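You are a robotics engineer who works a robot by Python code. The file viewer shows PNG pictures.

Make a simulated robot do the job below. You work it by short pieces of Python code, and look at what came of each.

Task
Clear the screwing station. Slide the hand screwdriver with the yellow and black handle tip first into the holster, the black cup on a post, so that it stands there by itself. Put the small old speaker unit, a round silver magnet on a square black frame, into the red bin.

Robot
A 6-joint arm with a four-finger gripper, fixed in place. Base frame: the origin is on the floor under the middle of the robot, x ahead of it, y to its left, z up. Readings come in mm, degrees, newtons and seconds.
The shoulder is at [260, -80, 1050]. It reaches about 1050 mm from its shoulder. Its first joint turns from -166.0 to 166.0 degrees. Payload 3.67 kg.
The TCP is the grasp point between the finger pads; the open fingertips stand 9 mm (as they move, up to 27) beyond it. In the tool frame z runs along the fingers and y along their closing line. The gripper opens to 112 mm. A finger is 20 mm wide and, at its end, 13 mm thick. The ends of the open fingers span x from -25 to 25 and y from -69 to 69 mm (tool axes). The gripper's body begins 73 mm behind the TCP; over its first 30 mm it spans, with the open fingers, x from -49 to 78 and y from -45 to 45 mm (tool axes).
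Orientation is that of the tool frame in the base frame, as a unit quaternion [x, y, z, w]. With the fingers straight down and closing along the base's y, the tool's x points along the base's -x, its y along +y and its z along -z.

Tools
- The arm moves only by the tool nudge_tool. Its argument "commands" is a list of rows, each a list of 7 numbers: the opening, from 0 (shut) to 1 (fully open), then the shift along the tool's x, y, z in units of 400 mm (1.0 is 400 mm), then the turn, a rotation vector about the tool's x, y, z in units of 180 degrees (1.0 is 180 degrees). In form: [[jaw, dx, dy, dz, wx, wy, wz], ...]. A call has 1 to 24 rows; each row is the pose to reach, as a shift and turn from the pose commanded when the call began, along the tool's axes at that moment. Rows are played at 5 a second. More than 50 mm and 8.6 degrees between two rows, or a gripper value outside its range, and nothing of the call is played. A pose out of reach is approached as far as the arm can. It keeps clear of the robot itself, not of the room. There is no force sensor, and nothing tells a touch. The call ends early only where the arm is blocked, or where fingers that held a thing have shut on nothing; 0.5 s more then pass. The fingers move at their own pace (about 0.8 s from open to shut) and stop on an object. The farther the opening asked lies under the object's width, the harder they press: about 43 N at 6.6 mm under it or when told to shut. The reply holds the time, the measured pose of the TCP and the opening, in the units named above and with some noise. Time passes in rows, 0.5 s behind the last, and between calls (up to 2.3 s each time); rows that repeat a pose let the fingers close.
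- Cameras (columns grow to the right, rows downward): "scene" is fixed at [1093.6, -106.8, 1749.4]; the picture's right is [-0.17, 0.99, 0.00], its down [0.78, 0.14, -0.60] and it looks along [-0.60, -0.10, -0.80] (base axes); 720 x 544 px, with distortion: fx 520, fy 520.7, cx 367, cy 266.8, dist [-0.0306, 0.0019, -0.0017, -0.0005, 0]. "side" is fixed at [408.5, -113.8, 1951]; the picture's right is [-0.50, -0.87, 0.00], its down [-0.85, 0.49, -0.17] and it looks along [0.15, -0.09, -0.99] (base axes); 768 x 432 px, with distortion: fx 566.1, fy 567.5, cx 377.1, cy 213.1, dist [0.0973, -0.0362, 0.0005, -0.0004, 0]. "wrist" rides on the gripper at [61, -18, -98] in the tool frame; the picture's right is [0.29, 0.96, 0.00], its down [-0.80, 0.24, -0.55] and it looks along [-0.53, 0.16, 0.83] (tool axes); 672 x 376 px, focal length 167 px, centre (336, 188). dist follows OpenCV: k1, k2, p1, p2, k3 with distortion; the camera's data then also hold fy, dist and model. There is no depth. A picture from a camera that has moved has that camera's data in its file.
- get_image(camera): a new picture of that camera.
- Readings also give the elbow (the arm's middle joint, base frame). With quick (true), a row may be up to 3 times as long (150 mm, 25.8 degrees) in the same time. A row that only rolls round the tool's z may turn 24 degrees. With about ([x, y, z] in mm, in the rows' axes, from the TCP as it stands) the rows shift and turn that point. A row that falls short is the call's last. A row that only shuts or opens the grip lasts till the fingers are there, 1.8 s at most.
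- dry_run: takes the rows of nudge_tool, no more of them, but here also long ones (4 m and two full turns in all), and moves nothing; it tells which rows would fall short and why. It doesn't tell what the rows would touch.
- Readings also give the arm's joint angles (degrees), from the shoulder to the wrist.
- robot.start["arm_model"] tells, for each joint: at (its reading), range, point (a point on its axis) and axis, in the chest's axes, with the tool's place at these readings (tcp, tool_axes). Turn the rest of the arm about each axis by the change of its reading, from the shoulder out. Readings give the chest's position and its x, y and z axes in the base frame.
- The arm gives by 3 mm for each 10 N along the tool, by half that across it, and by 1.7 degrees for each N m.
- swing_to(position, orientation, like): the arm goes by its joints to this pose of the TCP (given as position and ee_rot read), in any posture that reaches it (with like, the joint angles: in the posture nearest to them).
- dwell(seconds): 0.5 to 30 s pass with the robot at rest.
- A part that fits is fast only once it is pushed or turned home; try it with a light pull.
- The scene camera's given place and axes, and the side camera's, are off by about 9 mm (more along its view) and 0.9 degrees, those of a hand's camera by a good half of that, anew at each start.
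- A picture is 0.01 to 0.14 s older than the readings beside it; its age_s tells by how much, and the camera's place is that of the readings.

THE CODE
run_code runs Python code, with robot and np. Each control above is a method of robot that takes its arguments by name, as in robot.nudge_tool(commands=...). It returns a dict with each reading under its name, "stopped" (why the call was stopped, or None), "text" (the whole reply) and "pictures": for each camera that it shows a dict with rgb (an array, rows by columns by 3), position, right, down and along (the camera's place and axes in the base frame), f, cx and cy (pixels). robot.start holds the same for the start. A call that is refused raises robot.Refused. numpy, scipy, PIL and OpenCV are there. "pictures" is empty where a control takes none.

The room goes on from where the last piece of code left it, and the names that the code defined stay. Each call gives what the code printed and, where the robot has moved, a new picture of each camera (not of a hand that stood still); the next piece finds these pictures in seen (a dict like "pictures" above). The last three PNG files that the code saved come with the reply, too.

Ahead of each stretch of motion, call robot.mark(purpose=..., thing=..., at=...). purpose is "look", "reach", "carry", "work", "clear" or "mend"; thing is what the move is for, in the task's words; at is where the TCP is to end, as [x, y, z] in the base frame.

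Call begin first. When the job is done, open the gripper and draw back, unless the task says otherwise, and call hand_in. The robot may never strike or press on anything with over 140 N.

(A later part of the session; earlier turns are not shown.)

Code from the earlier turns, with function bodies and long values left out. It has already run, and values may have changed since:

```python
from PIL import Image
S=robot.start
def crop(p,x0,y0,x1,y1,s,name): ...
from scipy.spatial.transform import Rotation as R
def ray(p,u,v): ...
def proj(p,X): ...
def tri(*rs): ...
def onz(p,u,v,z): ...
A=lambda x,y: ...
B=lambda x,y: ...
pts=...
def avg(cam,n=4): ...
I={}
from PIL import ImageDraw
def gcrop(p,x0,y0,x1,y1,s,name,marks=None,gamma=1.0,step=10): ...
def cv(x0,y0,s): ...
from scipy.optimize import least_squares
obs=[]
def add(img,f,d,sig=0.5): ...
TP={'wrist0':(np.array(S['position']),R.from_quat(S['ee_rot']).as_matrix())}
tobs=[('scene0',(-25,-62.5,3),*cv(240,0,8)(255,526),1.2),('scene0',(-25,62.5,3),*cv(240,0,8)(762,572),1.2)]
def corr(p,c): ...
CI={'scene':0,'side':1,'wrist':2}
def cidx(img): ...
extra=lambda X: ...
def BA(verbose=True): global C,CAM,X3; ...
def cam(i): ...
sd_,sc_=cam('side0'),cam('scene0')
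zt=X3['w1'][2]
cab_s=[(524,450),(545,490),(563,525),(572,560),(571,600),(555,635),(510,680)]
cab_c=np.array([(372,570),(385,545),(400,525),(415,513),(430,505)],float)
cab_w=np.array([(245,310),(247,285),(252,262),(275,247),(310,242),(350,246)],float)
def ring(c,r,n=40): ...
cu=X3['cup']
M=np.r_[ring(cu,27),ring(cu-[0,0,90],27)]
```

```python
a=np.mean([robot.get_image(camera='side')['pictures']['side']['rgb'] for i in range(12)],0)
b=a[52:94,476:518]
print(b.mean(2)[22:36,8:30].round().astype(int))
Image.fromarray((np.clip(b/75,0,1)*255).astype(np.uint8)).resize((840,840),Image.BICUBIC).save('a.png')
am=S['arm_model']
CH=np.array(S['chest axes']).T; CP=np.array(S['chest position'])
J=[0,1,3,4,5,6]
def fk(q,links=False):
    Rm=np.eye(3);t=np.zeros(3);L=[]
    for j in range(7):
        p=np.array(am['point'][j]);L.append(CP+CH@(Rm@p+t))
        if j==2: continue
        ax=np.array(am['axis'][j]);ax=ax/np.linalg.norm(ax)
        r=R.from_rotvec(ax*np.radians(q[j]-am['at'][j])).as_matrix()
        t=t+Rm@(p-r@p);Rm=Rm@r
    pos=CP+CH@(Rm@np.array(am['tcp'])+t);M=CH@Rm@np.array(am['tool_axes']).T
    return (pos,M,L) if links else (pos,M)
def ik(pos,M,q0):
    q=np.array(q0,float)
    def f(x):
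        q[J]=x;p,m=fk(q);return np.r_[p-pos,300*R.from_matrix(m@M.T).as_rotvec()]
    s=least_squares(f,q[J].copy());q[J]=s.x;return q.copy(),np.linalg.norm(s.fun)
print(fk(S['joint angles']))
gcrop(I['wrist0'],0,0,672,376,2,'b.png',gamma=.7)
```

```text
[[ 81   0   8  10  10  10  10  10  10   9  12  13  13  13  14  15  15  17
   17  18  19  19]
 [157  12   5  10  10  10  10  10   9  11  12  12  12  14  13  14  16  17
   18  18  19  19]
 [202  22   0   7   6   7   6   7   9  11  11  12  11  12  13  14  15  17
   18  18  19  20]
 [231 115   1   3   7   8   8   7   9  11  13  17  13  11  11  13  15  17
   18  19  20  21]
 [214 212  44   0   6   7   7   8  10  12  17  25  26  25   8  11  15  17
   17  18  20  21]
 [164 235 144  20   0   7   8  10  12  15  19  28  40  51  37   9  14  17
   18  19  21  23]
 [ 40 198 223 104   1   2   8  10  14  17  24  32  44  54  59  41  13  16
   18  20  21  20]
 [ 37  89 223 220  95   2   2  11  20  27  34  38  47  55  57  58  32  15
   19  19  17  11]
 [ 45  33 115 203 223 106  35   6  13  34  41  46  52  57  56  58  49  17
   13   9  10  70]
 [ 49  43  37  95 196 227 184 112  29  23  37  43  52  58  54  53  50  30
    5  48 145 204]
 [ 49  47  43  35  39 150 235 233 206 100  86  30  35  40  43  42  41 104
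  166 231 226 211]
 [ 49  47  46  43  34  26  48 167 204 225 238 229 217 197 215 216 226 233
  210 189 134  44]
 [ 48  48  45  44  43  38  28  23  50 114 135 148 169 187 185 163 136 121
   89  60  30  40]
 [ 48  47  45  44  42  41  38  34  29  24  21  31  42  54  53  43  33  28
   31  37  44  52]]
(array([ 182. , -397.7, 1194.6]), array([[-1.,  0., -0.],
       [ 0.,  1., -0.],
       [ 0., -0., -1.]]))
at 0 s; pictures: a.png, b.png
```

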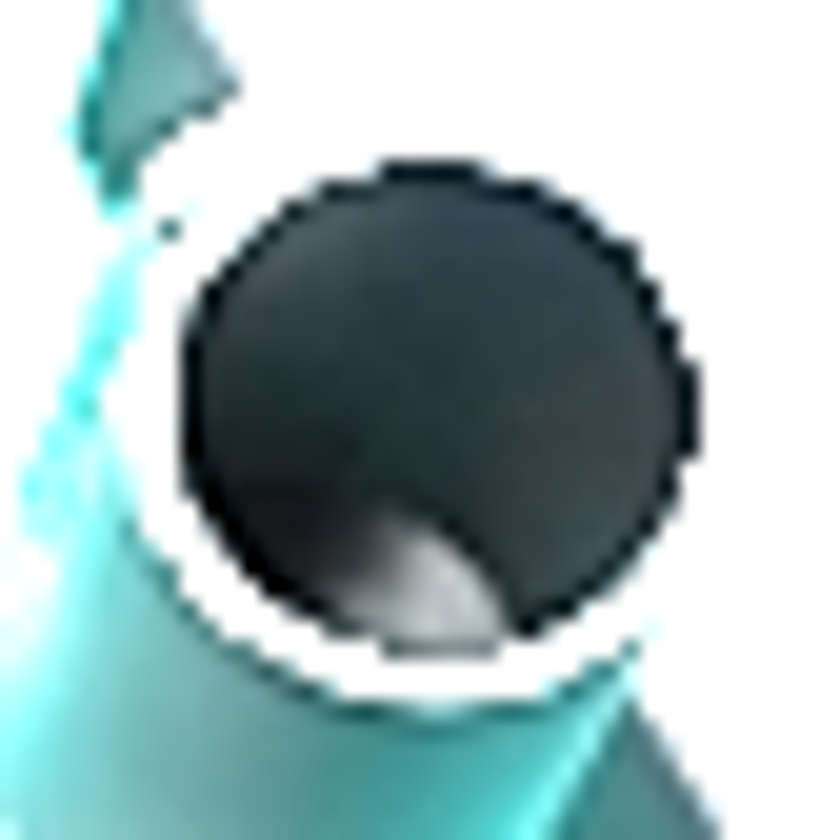

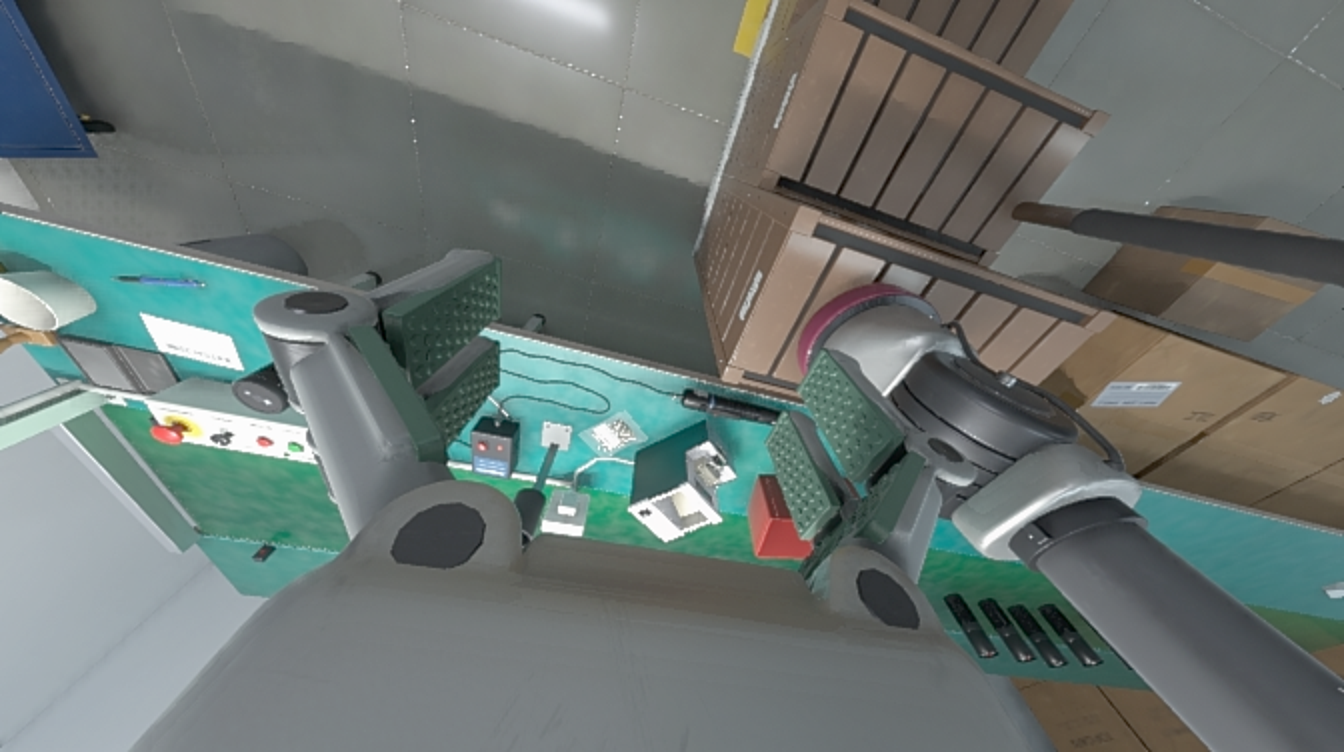

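```python
from scipy.spatial.transform import Slerp, RotationSpline
from scipy.interpolate import CubicSpline, PchipInterpolator
cmd=[np.array(S['position'],float),R.from_quat(S['ee_rot']).as_matrix(),112.]
last=S
def hv(az): return np.array([np.cos(np.radians(az)),np.sin(np.radians(az)),0])
Z=np.array([0,0,1.])
def frame(x,z):
    z=np.array(z,float)/np.linalg.norm(z);x=np.array(x,float);x=x-z*(x@z);x/=np.linalg.norm(x);return np.c_[x,np.cross(z,x),z]
def rot(ax,deg): return R.from_rotvec(np.array(ax,float)/np.linalg.norm(ax)*np.radians(deg)).as_matrix()
def ang(a,b): return np.degrees(R.from_matrix(a.T@b).magnitude())
def plan(wps,vmax=42,wmax=7.8,start=None,nmin=2):
    w=[start or cmd]+[list(k) for k in wps]
    t=np.r_[0,np.cumsum([max(np.linalg.norm(np.array(a[0])-b[0])/vmax,ang(a[1],b[1])/wmax,1e-3) for a,b in zip(w[:-1],w[1:])])]
    ps=PchipInterpolator(t,np.array([k[0] for k in w],float));rv=PchipInterpolator(t,np.array([R.from_matrix(w[0][1].T@k[1]).as_rotvec() for k in w]))
    rs=lambda x:R.from_matrix(w[0][1])*R.from_rotvec(rv(x))
    tt=np.linspace(0,t[-1],400);pp=ps(tt);rr=rs(tt)
    s=np.r_[0,np.cumsum(np.maximum(np.linalg.norm(np.diff(pp,axis=0),axis=1)/vmax,np.degrees((rr[:-1].inv()*rr[1:]).magnitude())/wmax)+1e-9)]
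    n=nmin
    while True:
        k=np.arange(n);v=np.minimum(1,np.minimum((k+1)/2.6,(n-k)/3.0))
        if v.sum()>=s[-1]:break
        n+=1
    ti=np.interp(np.cumsum(v)/v.sum()*s[-1],s,tt)
    return [[ps(x),rs(x).as_matrix(),float(np.interp(x,t,[k[2] for k in w]))] for x in ti]
def rows(path):
    return [[float(np.clip(o/112,0,1))]+list(map(float,cmd[1].T@(p-cmd[0])/400))+list(map(float,R.from_matrix(cmd[1].T@m).as_rotvec()/np.pi)) for p,m,o in path]
def play(path):
    global cmd,last
    assert len(path)<=24,len(path)
    last=robot.nudge_tool(commands=rows(path));cmd=list(path[-1])
    print(last['text']);m=R.from_quat(last['ee_rot']).as_matrix()
    print('stopped',last['stopped'],'err',np.array(last['position'])-cmd[0],np.degrees(R.from_matrix(m@cmd[1].T).as_rotvec()))
def snap(k,n=3):
    for c in CI:
        I[c+k]=avg(c,n);TP[c+k]=(np.array(last['position']),R.from_quat(last['ee_rot']).as_matrix())
def joints(path,q,every=3):
    for i,(p,m,o) in enumerate(path):
        q,e=ik(p,m,q)
        if i%every==0 or i==len(path)-1: print(i,p,q,round(e,1),'wrist',fk(q,True)[2][5])
    return q
w0=I['wrist0'];M0=TP['wrist0'][1]
WT={k:M0.T@(np.array(w0[k])-(TP['wrist0'][0] if k=='position' else 0)) for k in('position','right','down','along')}
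def wcam(p,m): 
    q=dict(w0);q.update({k:m@v+(p if k=='position' else 0) for k,v in WT.items()});return q
u=hv(40.5);v=hv(130.5)
via=[np.array([556,-585,1110.]),frame(hv(75),-Z),70]
wc=wcam(*via[:2]);print(wc['position'],proj(wc,[cu,cu-[0,0,75],[500,-733,763],[657,-598,752],X3['t1']]),np.degrees(np.arctan(np.linalg.norm((wc['position']-cu)[:2])/(wc['position'][2]-912))))
p1=plan([via]);q=joints(p1,S['joint angles'])
Mg=rot(u,-5)@frame(u,-Z)
pre=[np.array([536,-700,900.]),Mg,50]
p2=plan([pre],start=via);q=joints(p2,q)
for az in (-90,-110,-135):
    print('az',az)
    top=[cu+[0,0,185]-13*hv(az),frame(-Z,hv(az)),0]
    q2=joints(plan([top],start=pre),q)
    bot=[cu+[0,0,35]-13*hv(az),top[1],0]
    q2=joints(plan([bot],start=top),q2,10)
    q2=joints(plan([[np.array([730,-125,950.]),frame(hv(49),-Z),60]],start=bot),q2,4)
print(robot.dry_run(commands=rows(p1))['text'])
```

```text
[ 555.8 -522.  1207.3] [[452.5  60.1]
 [421.9  64.4]
 [314.8 163.1]
 [375.3 114. ]
 [322.7 210.3]] 22.52764980449074
0 [ 192.9 -403.4 1191.6] [ 89.5 -12.7   0.  115.4  -0.1  77.3 -86.6] 0.0 wrist [ 193.4 -403.4 1428.1]
3 [ 266.  -439.9 1175.2] [ 77.9  -8.2   0.  113.9  -0.1  74.3 -54.4] 0.0 wrist [ 266.3 -440.  1411.7]
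6 [ 345.1 -479.5 1157.4] [ 68.1  -1.1   0.  109.4  -0.1  71.7 -22.4] 0.0 wrist [ 345.3 -479.7 1393.9]
9 [ 424.2 -519.  1139.6] [ 60.9   7.5   0.  102.1  -0.   70.4   7. ] 0.0 wrist [ 424.3 -519.2 1376.1]
12 [ 503.3 -558.6 1121.9] [55.6 17.1  0.  91.9 -0.  71.  34.6] 0.0 wrist [ 503.3 -558.8 1358.4]
15 [ 556. -585. 1110.] [52.8 24.1  0.  83.3  0.  72.7 52.2] 0.0 wrist [ 556.  -585.1 1346.5]
0 [ 554.8 -592.2 1096.9] [53.3 25.1  0.  83.7  0.1 70.9 53.8] 0.0 wrist [ 553.6 -591.5 1333.4]
3 [ 545.8 -643.9 1002.4] [57.1 33.5  0.  84.6  0.8 59.5 65.2] 0.0 wrist [ 537.7 -637.  1238.6]
6 [ 537.1 -693.8  911.4] [60.1 43.3  0.  81.7  1.2 50.4 76.8] 0.0 wrist [ 524.1 -679.2 1147.1]
7 [ 536. -700.  900.] [60.4 44.6  0.  81.   1.2 49.5 78.3] 0.0 wrist [ 522.6 -684.4 1135.6]
az -90
0 [ 540.1 -693.9  908. ] [59.1 42.7  0.  84.1 -1.8 46.9 80.5] 0.0 wrist [ 531.4 -668.7 1143. ]
3 [ 569.8 -649.9  965.3] [ 49.6  31.1   0.  104.1 -34.4  34.4 107.4] 0.0 wrist [ 588.6 -555.6 1181.4]
6 [ 601.9 -602.3 1027.4] [ 41.6  22.9   0.  118.5 -73.8  39.  139.5] 0.0 wrist [ 635.5 -440.8 1196.9]
9 [ 634.1 -554.7 1089.5] [ 33.6  19.2   0.  125.7 -94.6  54.7 151.5] 0.0 wrist [ 664.6 -343.8 1192.2]
12 [ 666.2 -507.  1151.6] [  27.3   18.     0.   130.  -108.2   71.7  152.6] 0.0 wrist [ 676.4 -272.2 1177.5]
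14 [ 676.9 -491.1 1172.3] [  25.9   17.8    0.   131.1 -112.6   76.9  151.5] 0.0 wrist [ 677.  -254.6 1172.3]
0 [ 676.9 -491.1 1158.4] [  26.    19.2    0.   131.6 -113.1   77.7  153.4] 0.0 wrist [ 677.  -254.6 1158.4]
5 [ 676.9 -491.1 1022.3] [  26.4   35.4    0.   133.5 -116.    85.1  170.1] 0.0 wrist [ 677.  -254.6 1022.3]
0 [ 678.5 -480.4 1020.2] [  24.4   34.4    0.   133.6 -112.6   82.8  169.8] 0.0 wrist [ 682.3 -244.2 1030.6]
4 [ 693.7 -375.5  999.5] [  9.   26.3   0.  130.3 -78.8  64.4 162.1] 0.0 wrist [ 723.9 -168.5 1109.7]
8 [ 709.8 -264.2  977.5] [  0.3  21.8   0.  122.9 -43.3  53.8 150.2] 0.0 wrist [ 742.9 -133.5 1171.8]
12 [ 726.  -152.8  955.5] [ -2.8  19.9   0.  117.8  -9.1  45.2 138. ] 0.0 wrist [ 735.4 -125.8 1190.3]
14 [ 730. -125.  950.] [ -3.1  19.9   0.  117.2   0.   42.9 134.1] 0.0 wrist [ 730.  -125.1 1186.5]
az -110
0 [ 540.6 -693.4  908.6] [58.9 42.8  0.  83.9 -2.4 47.4 81.4] 0.0 wrist [ 534.1 -668.5 1143.7]
3 [ 573.7 -646.   970.7] [ 47.9  32.3   0.  101.3 -35.4  41.1 111.5] 0.0 wrist [ 612.3 -554.7 1185.4]
6 [ 609.6 -594.6 1037.9] [ 37.1  26.6   0.  111.3 -63.8  52.5 135.9] 0.0 wrist [ 683.  -439.3 1200.3]
9 [ 645.5 -543.3 1105.1] [ 27.4  25.6   0.  115.1 -78.6  71.2 144.1] 0.0 wrist [ 733.8 -341.9 1192. ]
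12 [ 677.4 -497.6 1164.8] [ 21.2  26.5   0.  116.8 -89.1  87.7 144. ] 0.0 wrist [ 760.2 -276.3 1174.7]
13 [ 681.4 -491.9 1172.3] [ 20.6  26.6   0.  117.  -90.5  89.6 143.6] 0.0 wrist [ 762.3 -269.7 1172.3]
0 [ 681.4 -491.9 1158.4] [ 20.6  27.8   0.  117.6 -90.5  89.6 145.4] 0.0 wrist [ 762.3 -269.7 1158.4]
5 [ 681.4 -491.9 1022.3] [ 20.6  41.3   0.  119.5 -90.6  89.8 160.8] 0.0 wrist [ 762.3 -269.7 1022.3]
0 [ 682.9 -480.3 1020. ] [ 19.1  40.3   0.  119.6 -87.7  87.8 160.4] 0.0 wrist [ 765.7 -259.1 1031.6]
4 [ 698.  -366.5  997.6] [  7.1  31.3   0.  118.2 -59.7  72.1 153.9] 0.0 wrist [ 782.6 -181.3 1117.9]
8 [ 714.  -245.8  973.8] [  0.2  24.2   0.  116.  -31.   58.6 146.1] 0.0 wrist [ 768.6 -141.9 1179.2]
12 [ 728.7 -135.1  952. ] [ -2.9  20.1   0.  117.   -3.   44.3 135.6] 0.0 wrist [ 733.8 -126.3 1188.3]
13 [ 730. -125.  950.] [ -3.1  19.9   0.  117.2   0.   42.9 134.1] 0.0 wrist [ 730.  -125.1 1186.5]
az -135
0 [ 540.8 -693.5  908.6] [58.8 43.   0.  83.3 -2.7 48.3 82.3] 0.0 wrist [ 536.3 -670.3 1143.9]
3 [ 575.  -646.8  970.7] [ 47.2  35.2   0.   95.2 -31.4  49.8 112. ] 0.0 wrist [ 632.9 -570.9 1187. ]
6 [ 612.  -596.2 1037.9] [ 35.8  33.    0.   98.6 -50.8  66.5 130.8] 0.0 wrist [ 727.3 -472.  1202.9]
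9 [ 649.1 -545.6 1105.1] [ 26.6  35.2   0.   97.1 -61.9  87.5 137.2] 0.0 wrist [ 802.7 -389.4 1194.2]
12 [ 682.  -500.6 1164.8] [ 21.2  38.4   0.   95.  -71.4 105.3 136.6] 0.0 wrist [ 849.1 -333.5 1175. ]
13 [ 686.1 -494.9 1172.3] [ 20.7  38.8   0.   94.8 -72.7 107.3 136.2] 0.0 wrist [ 853.4 -327.8 1172.3]
0 [ 686.1 -494.9 1158.4] [ 20.7  39.8   0.   95.3 -72.3 106.9 137.7] 0.0 wrist [ 853.4 -327.8 1158.4]
5 [ 686.1 -494.9 1022.3] [ 20.3  50.9   0.   97.1 -68.7 102.8 150.4] 0.0 wrist [ 853.4 -327.8 1022.3]
0 [ 687.5 -483.2 1020. ] [ 19.1  49.7   0.   97.8 -66.4 101.1 150.3] 0.0 wrist [ 854.3 -316.  1031.8]
4 [ 701.1 -368.5  997.6] [  9.   38.3   0.  103.2 -44.9  84.7 148.4] 0.0 wrist [ 842.7 -222.7 1118.5]
8 [ 715.6 -246.8  973.8] [  1.9  27.6   0.  109.2 -23.9  65.9 144.4] 0.0 wrist [ 796.1 -162.1 1179.4]
12 [ 728.8 -135.1  952. ] [ -2.7  20.3   0.  116.6  -2.4  44.9 135.5] 0.0 wrist [ 735.8 -127.8 1188.3]
13 [ 730. -125.  950.] [ -3.1  19.9   0.  117.2   0.   42.9 134.1] 0.0 wrist [ 730.  -125.1 1186.5]
every row is in reach
at 0 s; pictures: scene, wrist, side
```

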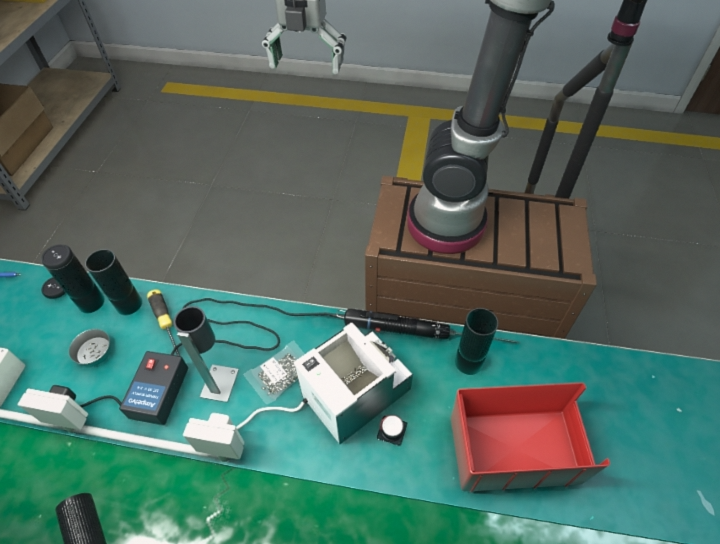

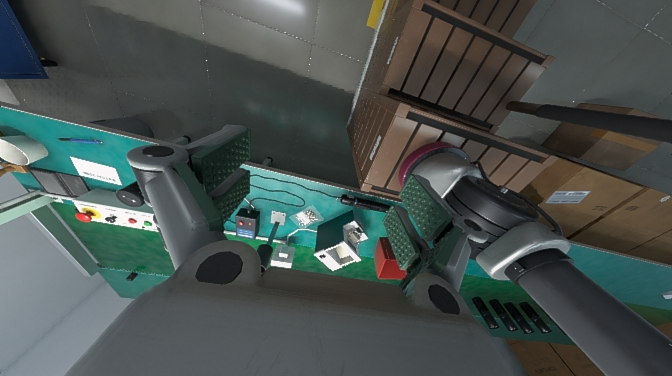

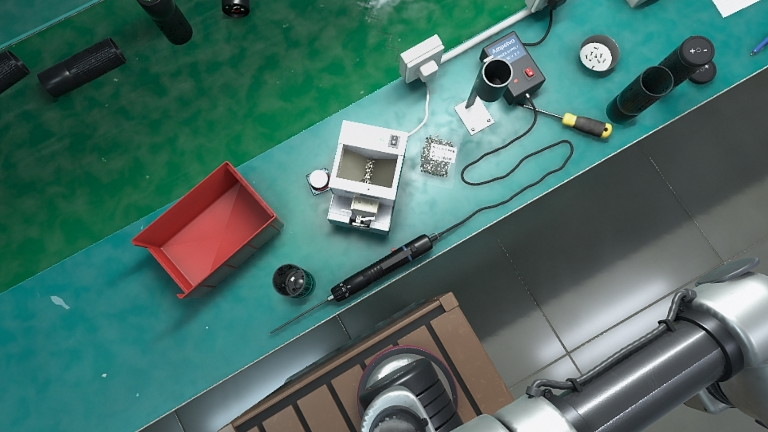

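```python
robot.mark(purpose='reach',thing='hand screwdriver with the yellow and black handle',at=[536,-701,778])
via=[np.array([578,-582,1125.]),frame(hv(68),-Z),70]
play(plan([via]));snap('1')
gcrop(I['wrist1'],340,10,500,140,7,'a.png',gamma=.6)
gcrop(I['wrist1'],200,70,400,250,6,'b.png')
print(proj(cam('scene1'),cmd[0]),proj(cam('side1'),cmd[0]))
gcrop(I['scene1'],30,90,210,260,6,'c.png')
```

```text
time_s: 4.5
position: [577.7, -579.6, 1127.3]
ee_rot: [0.829, 0.559, 0.001, 0.0]
opening: 71.0
joint angles: [51.0, 24.2, 0.0, 80.0, 0.2, 75.5, 60.9]
elbow: [392.8, -245.1, 1420.0]
joints allow a turn about the tool's z of: [110.0, -230.0]
chest position: [261.4, -0.9, 1049.1]
chest axes: [[1.0, 0.0, -0.0014], [0.0, 1.0, 0.0015], [0.0014, -0.0015, 1.0]]
stopped None err [-0.3  2.4  2.3] [ 0.1 -0.1 -0. ]
[[144.6 217.5]] [[593.6  62.3]]
at 5 s; pictures: scene, wrist, side, a.png, b.png, c.png
```

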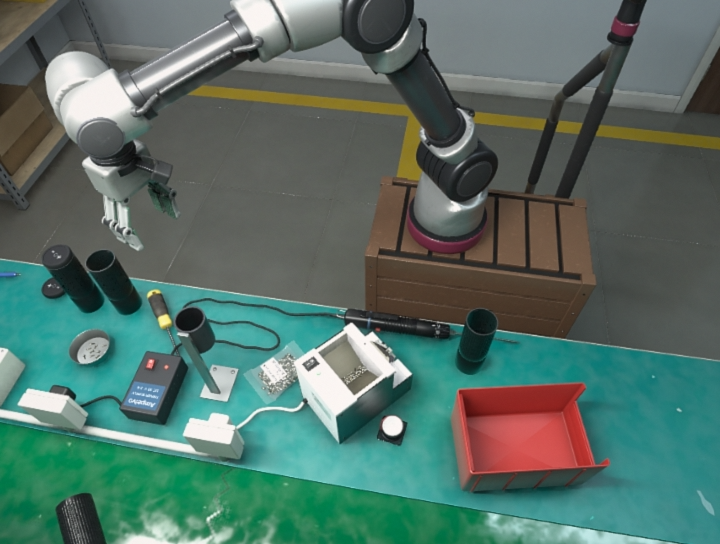

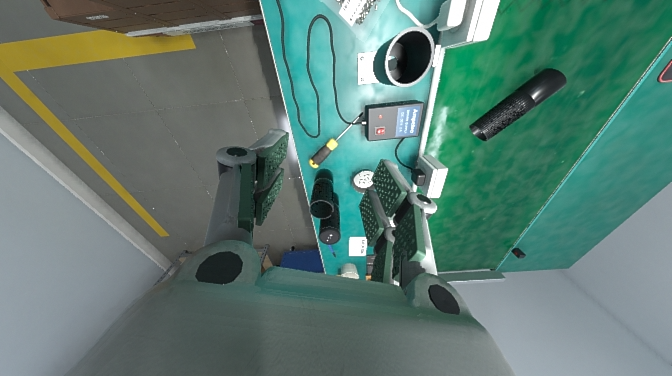

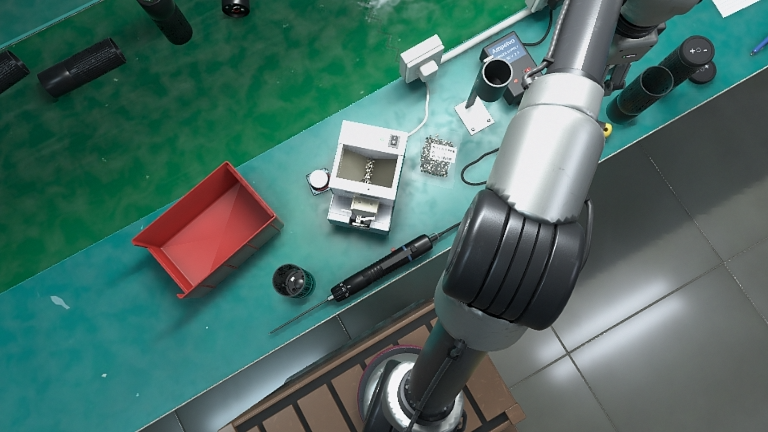

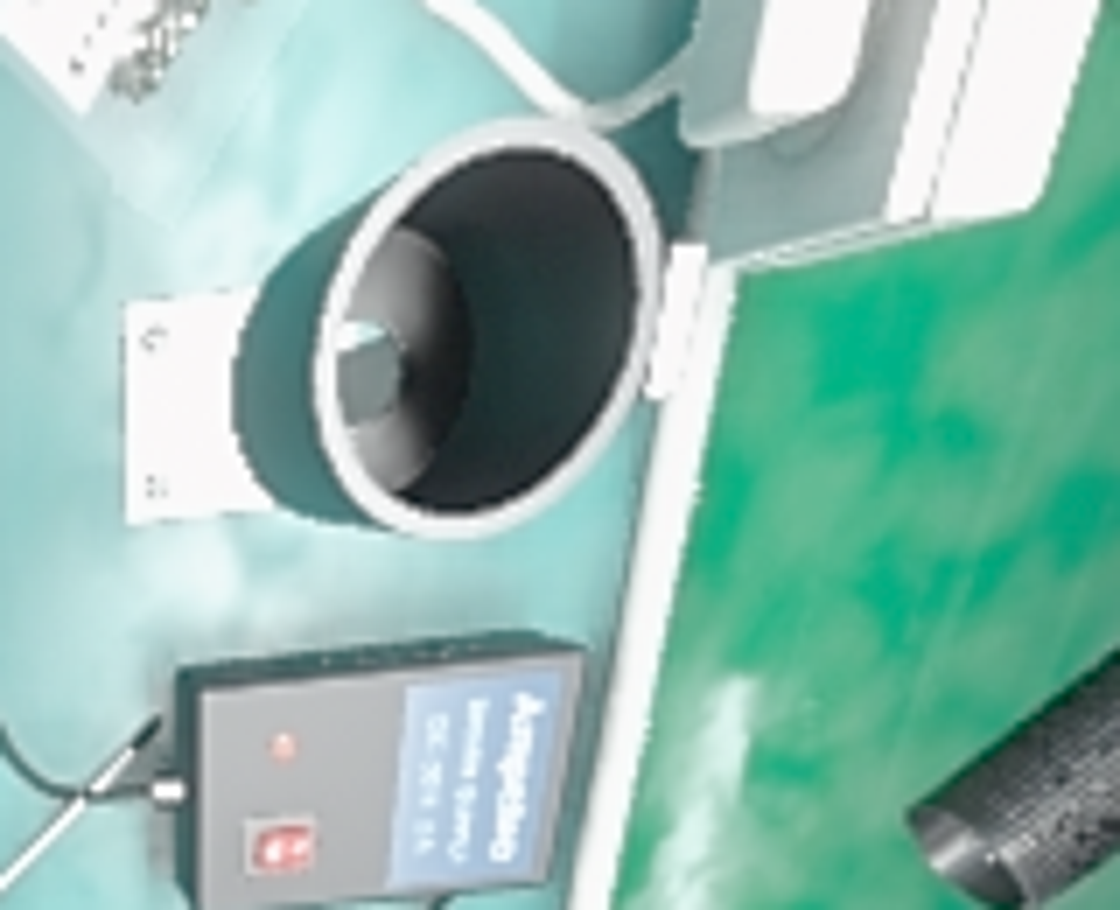

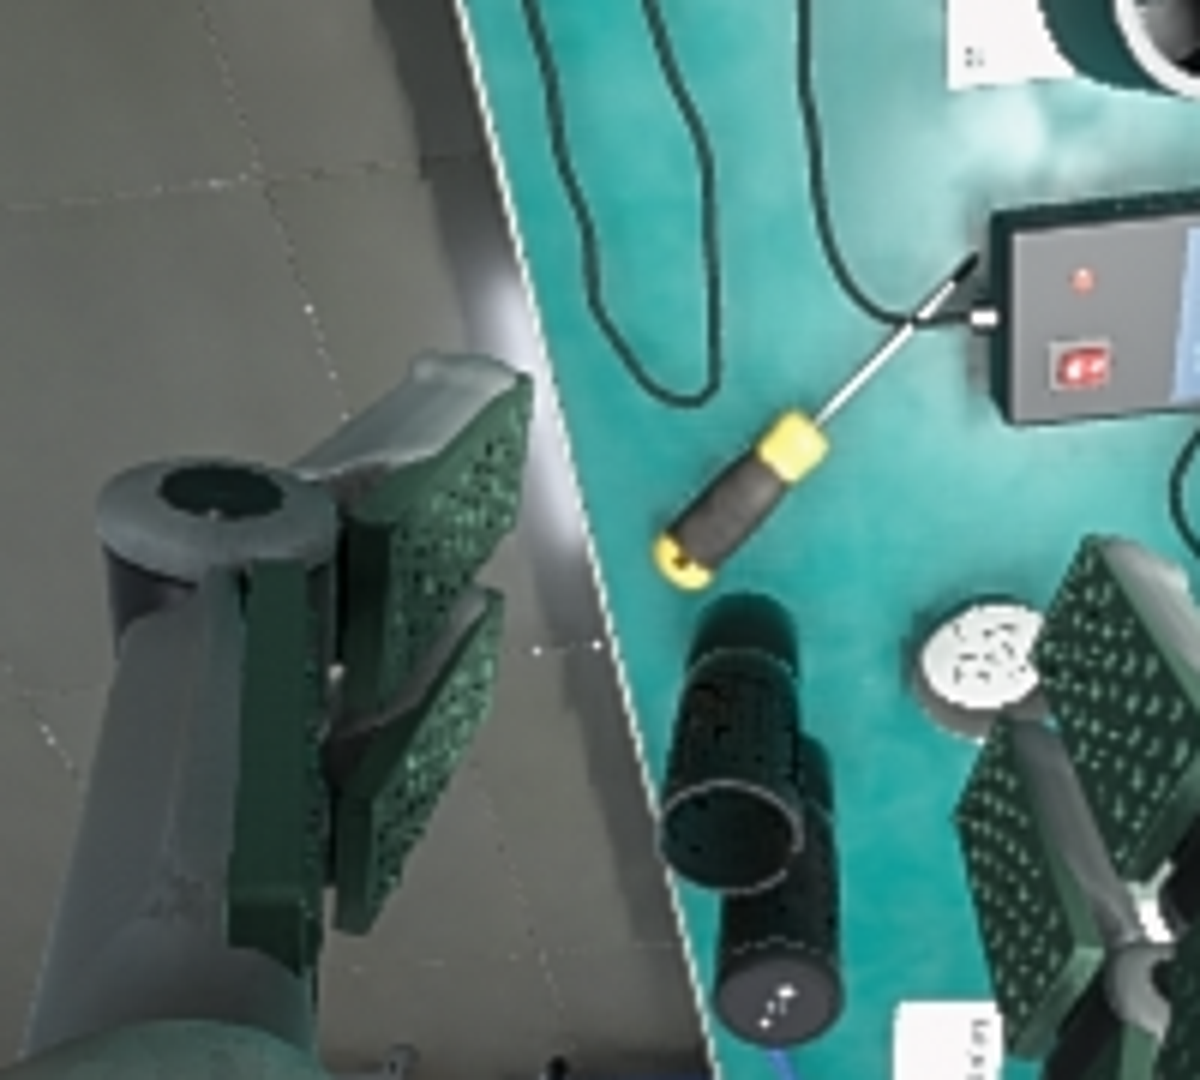

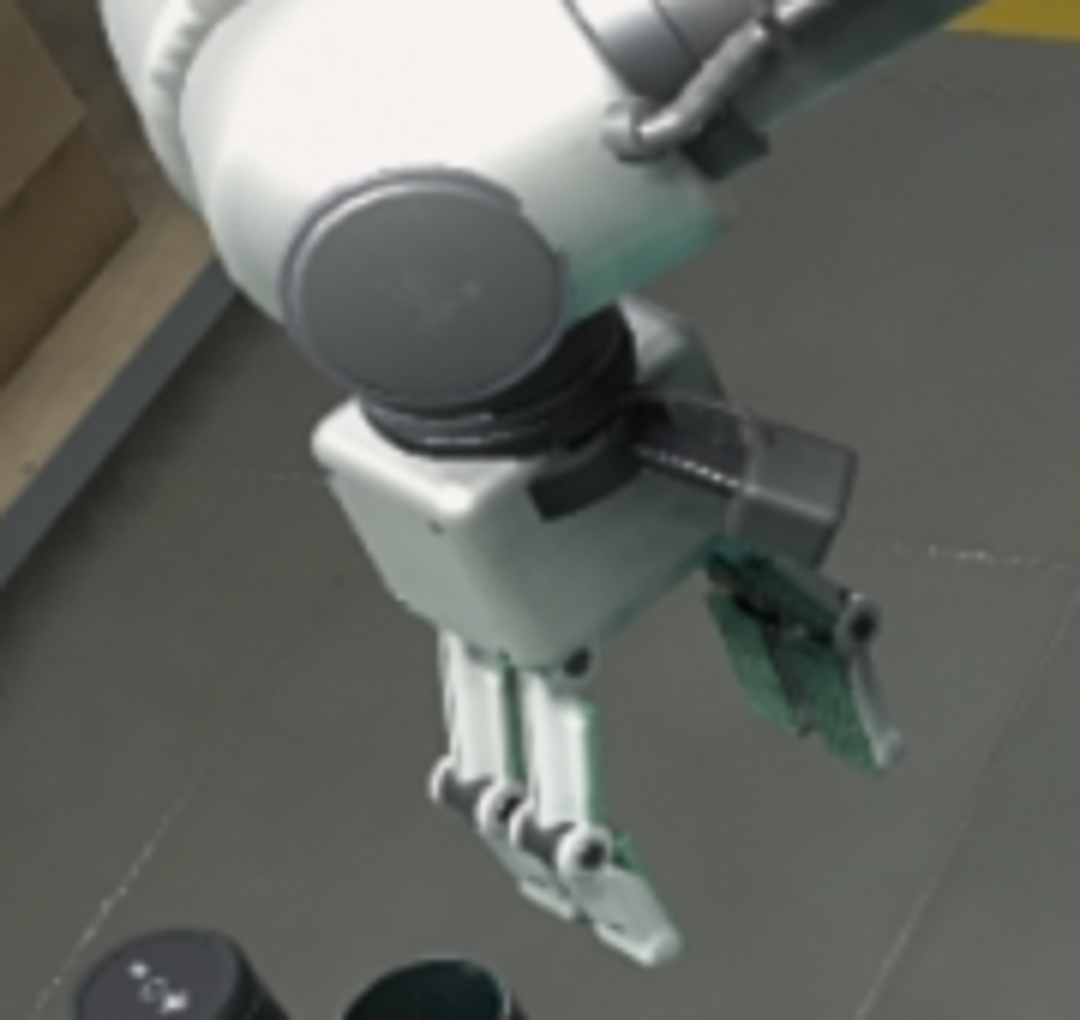

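```python
a1=cv(340,10,7);b1=cv(200,70,6)
add('wrist1',a1,{'pl1':(127,524),'pl2':(125,303),'scr1':(156,487),'scr2':(154,337),'led':(283,745),'ps2':(202,690),'posttop':(677,322)})
add('wrist1',b1,{'switch':(1082,366),'ps1':(1008,424),'hole':(681,562),'t2plus':(786,992),'t2min':(766,1022)})
def circ(p,f,xy,z):
    Q=np.array([onz(p,*f(*k),z) for k in xy])[:,:2]
    s=np.linalg.lstsq(np.c_[2*Q,np.ones(len(Q))],(Q**2).sum(1),rcond=None)[0]
    r=np.sqrt(s[2]+s[0]**2+s[1]**2);return np.r_[s[:2],z],r,np.linalg.norm(Q-s[:2],axis=1)-r
c1=circ(cam('wrist1'),a1,[(540,131),(650,290),(455,526),(325,375),(415,182),(575,455),(620,180),(355,470)],cu[2]);print(c1)
obs.append(('wrist1','cup',*proj(cam('wrist1'),c1[0])[0],.4))
c2=circ(cam('wrist1'),b1,[(730,782),(800,835),(735,890),(661,838)],910);print(c2)
obs.append(('wrist1','t1',*proj(cam('wrist1'),c2[0])[0],.4))
BA()
cu=X3['cup'];zt=X3['w1'][2]
w1,sd_,sc_=cam('wrist1'),cam('side0'),cam('scene0')
print('tip',tri(ray(w1,*a1(160,718)),ray(sd_,*B(465,505))))
print('base',tri(ray(w1,*b1(815,425)),ray(sd_,*B(735,587)),ray(sc_,*A(342,403))))
print('butt',tri(ray(w1,*b1(664,580)),ray(sd_,*B(1032,675))))
for z in (905,912,920): print('hole',circ(w1,a1,[(365,320),(402,360),(390,408),(348,428),(340,330)],z))
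print('floor',circ(w1,a1,[(400,225),(450,255),(472,340),(450,440),(395,492)],925))
```

```text
(array([ 672. , -505.8,  987.3]), np.float64(25.12882066971111), array([ 0. ,  0.5,  0.4,  0.4, -0.5, -0.8,  0.1, -0.2]))
(array([ 528.4, -783.6,  910. ]), np.float64(28.80879092577562), array([ 0.2, -0.2,  0.2, -0.2]))
scene0 rms 0.18 []
  tool (-25, -62.5, 3) [ 0.6 -0.1]
  tool (-25, 62.5, 3) [-0.3  0.2]
side0 rms 0.19 []
wrist0 rms 0.4 []
wrist1 rms 0.17 []
[[-8.55 -1.94  1.61  0.59 -0.14 -0.09]
 [ 1.9  -1.81 -3.47 -0.19 -0.64 -0.36]
 [ 4.65 -3.05 -1.07  0.07  0.53  0.18]] 
 [[3.79 4.03 4.4  0.2  0.17 0.19]
 [3.29 3.34 3.93 0.17 0.15 0.22]
 [2.06 1.87 1.88 0.16 0.18 0.2 ]]
bin1 [813.9   8.7 869. ] [3.  3.5 3.3]
bin2 [668.7 -24.4 867.5] [2.6 3.  3.3]
bin3 [617.  203.6 869. ] [3.2 4.1 3.4]
bin4 [761.2 236.2 866.3] [3.5 4.5 3.4]
cup [ 674.3 -503.2  984.5] [1.8 1.5 2.8]
ebtn [ 508.2 -196.8  768.5] [2.1 2.1 4. ]
etip [484.1 108.7 761.7] [3.  3.6 4.2]
f1 [ 765.8 -228.2  895.9] [2.4 2.5 3.3]
f2 [ 680.  -325.6  896. ] [2.  2.  3.2]
f3 [ 578.5 -238.2  895.8] [1.9 2.  3.1]
f4 [ 663.9 -140.   894.1] [2.3 2.5 3.2]
f5 [ 624.6 -108.6  814.2] [2.3 2.7 3.5]
fdot [ 620.4 -204.2  898.2] [2.1 2.2 3.3]
fled [ 694.3 -275.8  896.4] [2.1 2.1 3.4]
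fsw [ 677.9 -293.7  898.7] [2.  2.  3.1]
hole [ 507.4 -716.2  776.1] [1.5 2.  4.3]
led [ 689.4 -599.7  801.3] [1.9 1.7 3.6]
lidplus [ 521.4 -982.9  759.1] [2.2 3.4 4.7]
pl1 [ 644.4 -533.1  747.9] [1.8 1.5 3.5]
pl2 [ 644.  -473.4  747.8] [1.8 1.6 3.4]
pl3 [ 717.7 -472.6  747.5] [2.1 1.9 3.5]
posttop [ 704.8 -503.2  984.2] [1.9 1.6 2.7]
ps1 [ 661.8 -656.3  798.3] [1.8 1.7 3.6]
ps2 [ 661.5 -580.3  797.9] [1.8 1.6 3.7]
ps3 [ 787.4 -653.8  800. ] [2.4 2.1 3.7]
scr1 [ 653.6 -523.   749.4] [1.8 1.6 3.9]
scr2 [ 653.  -482.4  750. ] [1.8 1.6 3.8]
sp1 [ 745.4 -112.4  747.5] [2.7 3.  4.2]
sp2 [ 696.9 -106.3  744.5] [2.6 2.9 4.2]
sp3 [ 739.7 -159.4  744.5] [2.5 2.8 4.2]
spk [ 718.4 -133.3  771.7] [2.5 2.8 4. ]
switch [ 689.7 -632.2  805.8] [1.9 1.7 3.6]
t1 [ 529.6 -782.3  907.1] [1.6 2.3 3.6]
t2min [ 533.7 -881.3  920.9] [1.8 2.7 3.5]
t2plus [ 544.7 -860.8  921.2] [1.8 2.6 3.5]
tube [541.9   6.8 911.1] [2.5 2.9 3.3]
w1 [788.7  -7.2 745.5] [3.  3.5 3.6]
w2 [650.5 -26.1 745.5] [2.7 3.1 3.5]
tip (array([ 654.1, -595.8,  751.1]), [0.4, 0.4])
base (array([ 577.5, -661.7,  755.5]), [0.3, 0.3, 0.1])
butt (array([ 496. , -727.1,  770.5]), [0.8, 0.8])
hole (array([ 676.3, -503.4,  905. ]), np.float64(9.59404888399435), array([ 0. , -0.2,  0.3, -0.1,  0.1]))
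hole (array([ 674.4, -503.6,  912. ]), np.float64(9.383865107175055), array([ 0. , -0.2,  0.3, -0.1,  0.1]))
hole (array([ 672.1, -503.9,  920. ]), np.float64(9.143655076609791), array([ 0. , -0.2,  0.3, -0.1,  0.1]))
floor (array([ 670.4, -503.8,  925. ]), np.float64(23.75682007668452), array([-0. ,  0.3, -0.7,  0.6, -0.2]))
at 5 s; pictures: none, as the robot has not moved
```

```python
u=hv(40.7);v=hv(130.7)
base=np.array([577.5,-661.7,758.]);butt=base-106*u+[0,0,4]
Mg=rot(u,-5)@frame(u,-Z)
G=butt+52*u
pre=[G-Mg[:,2]*115,Mg,50];print(pre[0])
play(plan([pre],vmax=38));snap('2')
gcrop(I['wrist2'],200,0,440,260,4,'a.png')
gcrop(I['scene2'],60,190,220,370,6,'b.png')
gcrop(I['wrist2'],260,0,400,90,8,'c.png')
```

```text
[ 530.  -689.3  876.6]
time_s: 6.9
position: [529.9, -688.4, 877.4]
ee_rot: [0.936, 0.348, 0.017, 0.041]
opening: 50.5
joint angles: [60.6, 44.2, 0.0, 85.3, 1.8, 45.3, 77.5]
elbow: [418.8, -361.6, 1326.6]
joints allow a turn about the tool's z of: [90.0, -250.0]
chest position: [261.9, -1.9, 1049.6]
chest axes: [[1.0, 0.0, -0.0014], [0.0, 1.0, 0.0021], [0.0014, -0.0021, 1.0]]
stopped None err [-0.1  0.9  0.8] [ 0.1 -0.2  0.1]
at 7 s; pictures: scene, wrist, side, a.png, b.png, c.png
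```

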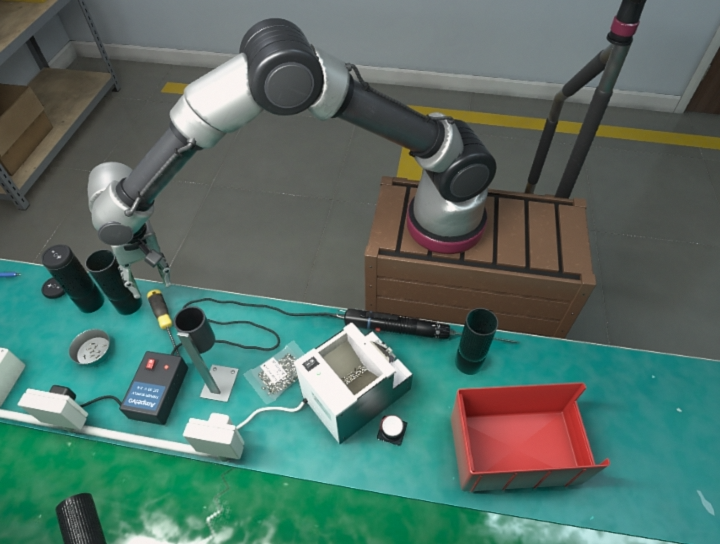

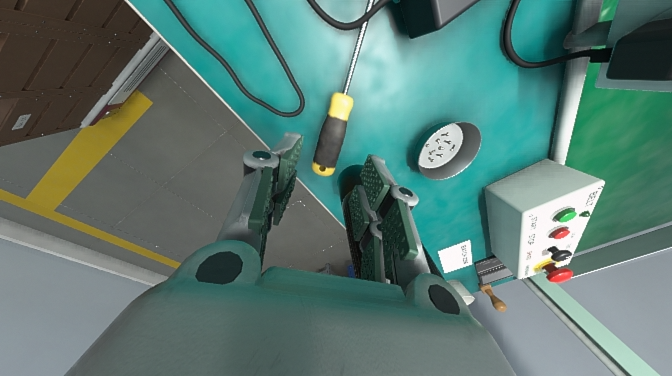

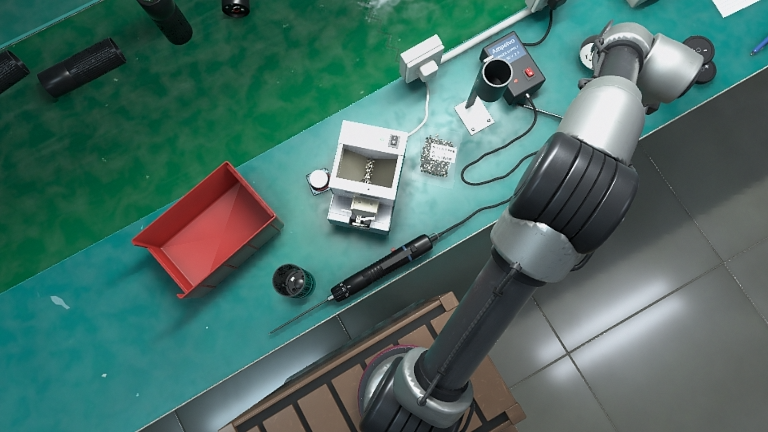

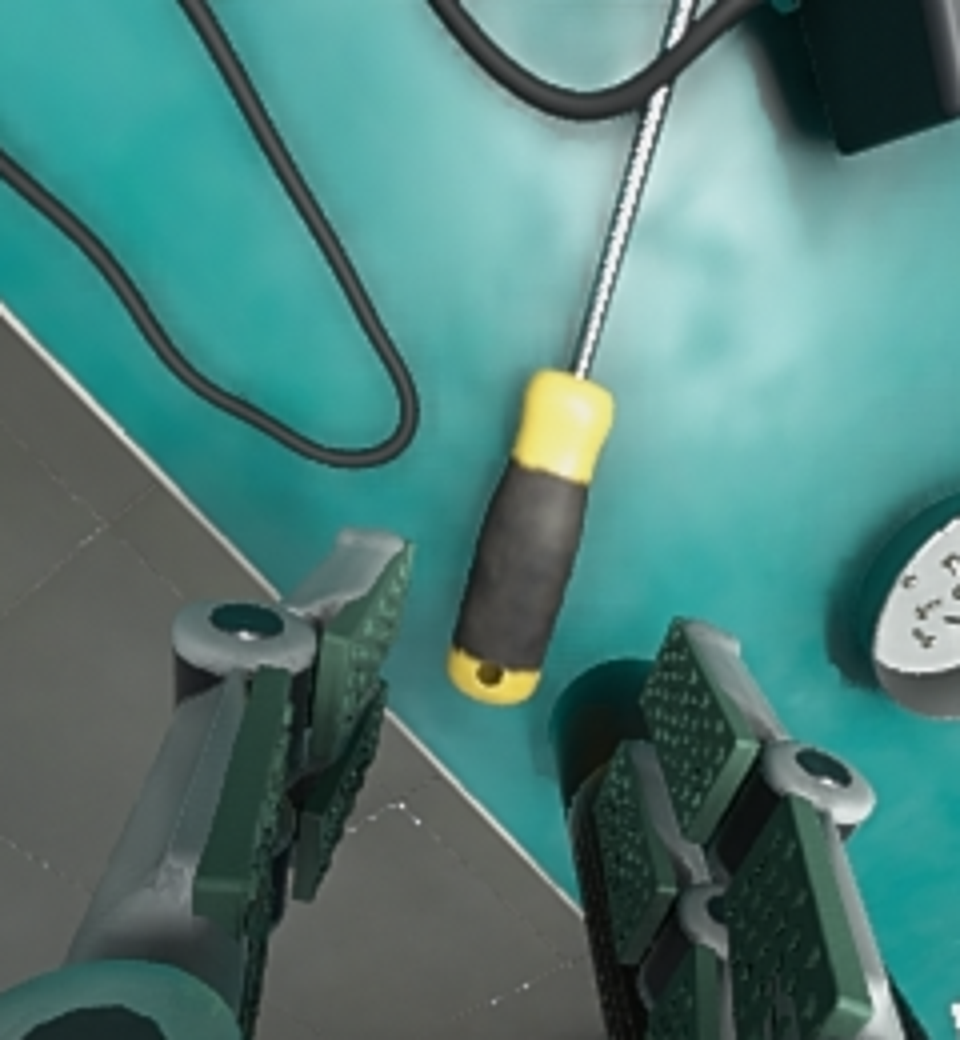

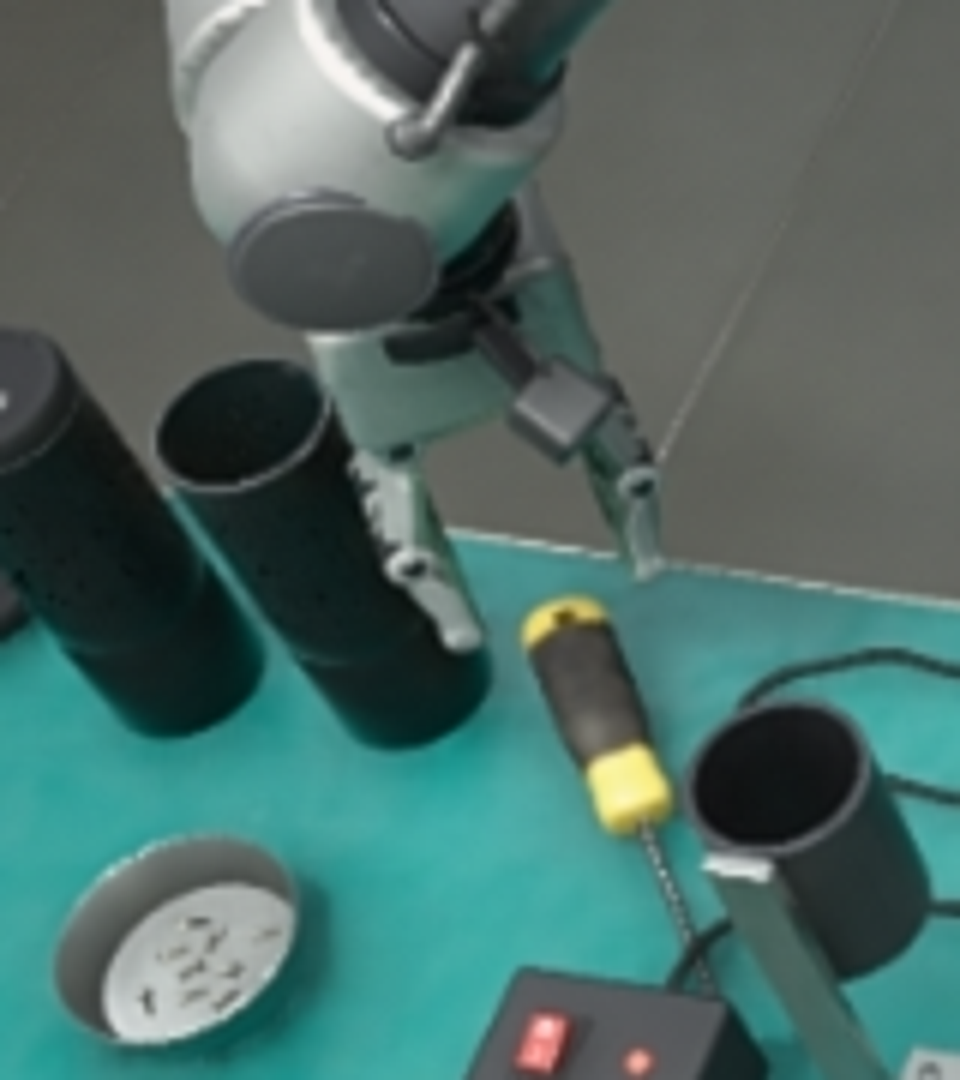

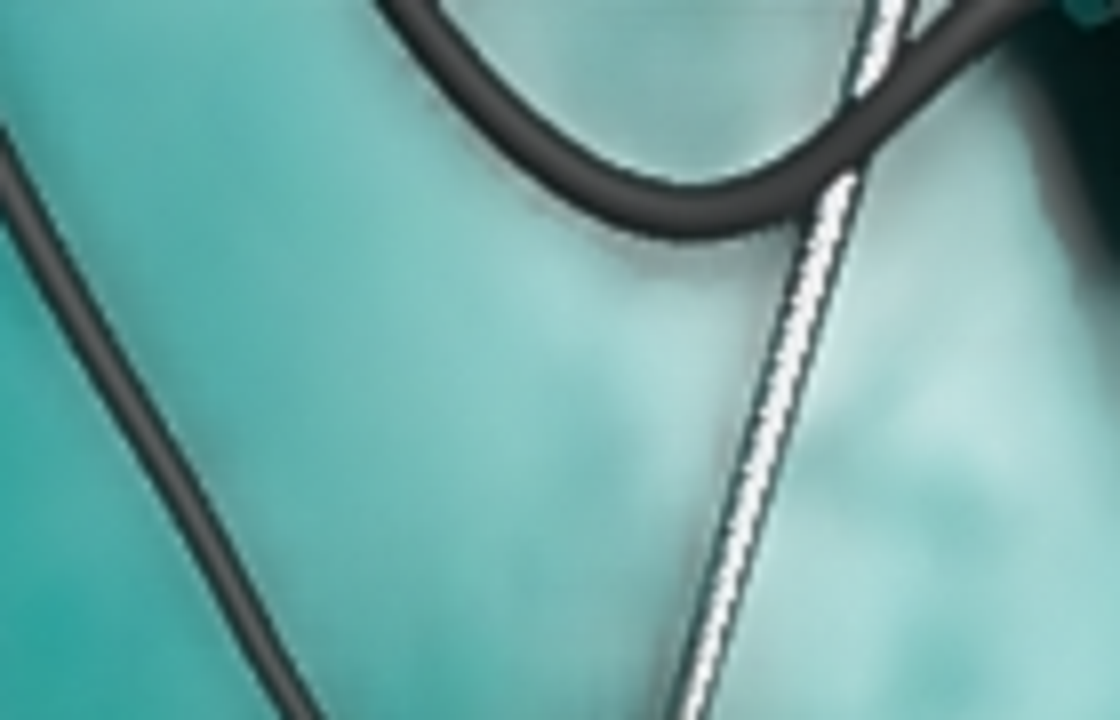

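```python
gcrop(I['wrist2'],180,110,480,330,4,'a.png',gamma=.6)
gcrop(I['wrist2'],380,0,620,300,4,'b.png',gamma=.7)
w2=cam('wrist2')
print(proj(w2,[X3['hole'],X3['ps1'],base]),cv(200,0,4)(489,673))
gcrop(I['wrist1'],180,110,480,330,4,'c.png',gamma=.6)
```

```text
[[322.5 167.5]
 [437.8  28. ]
 [345.   93.7]] (321.875, 167.875)
at 7 s; pictures: a.png, b.png, c.png
```

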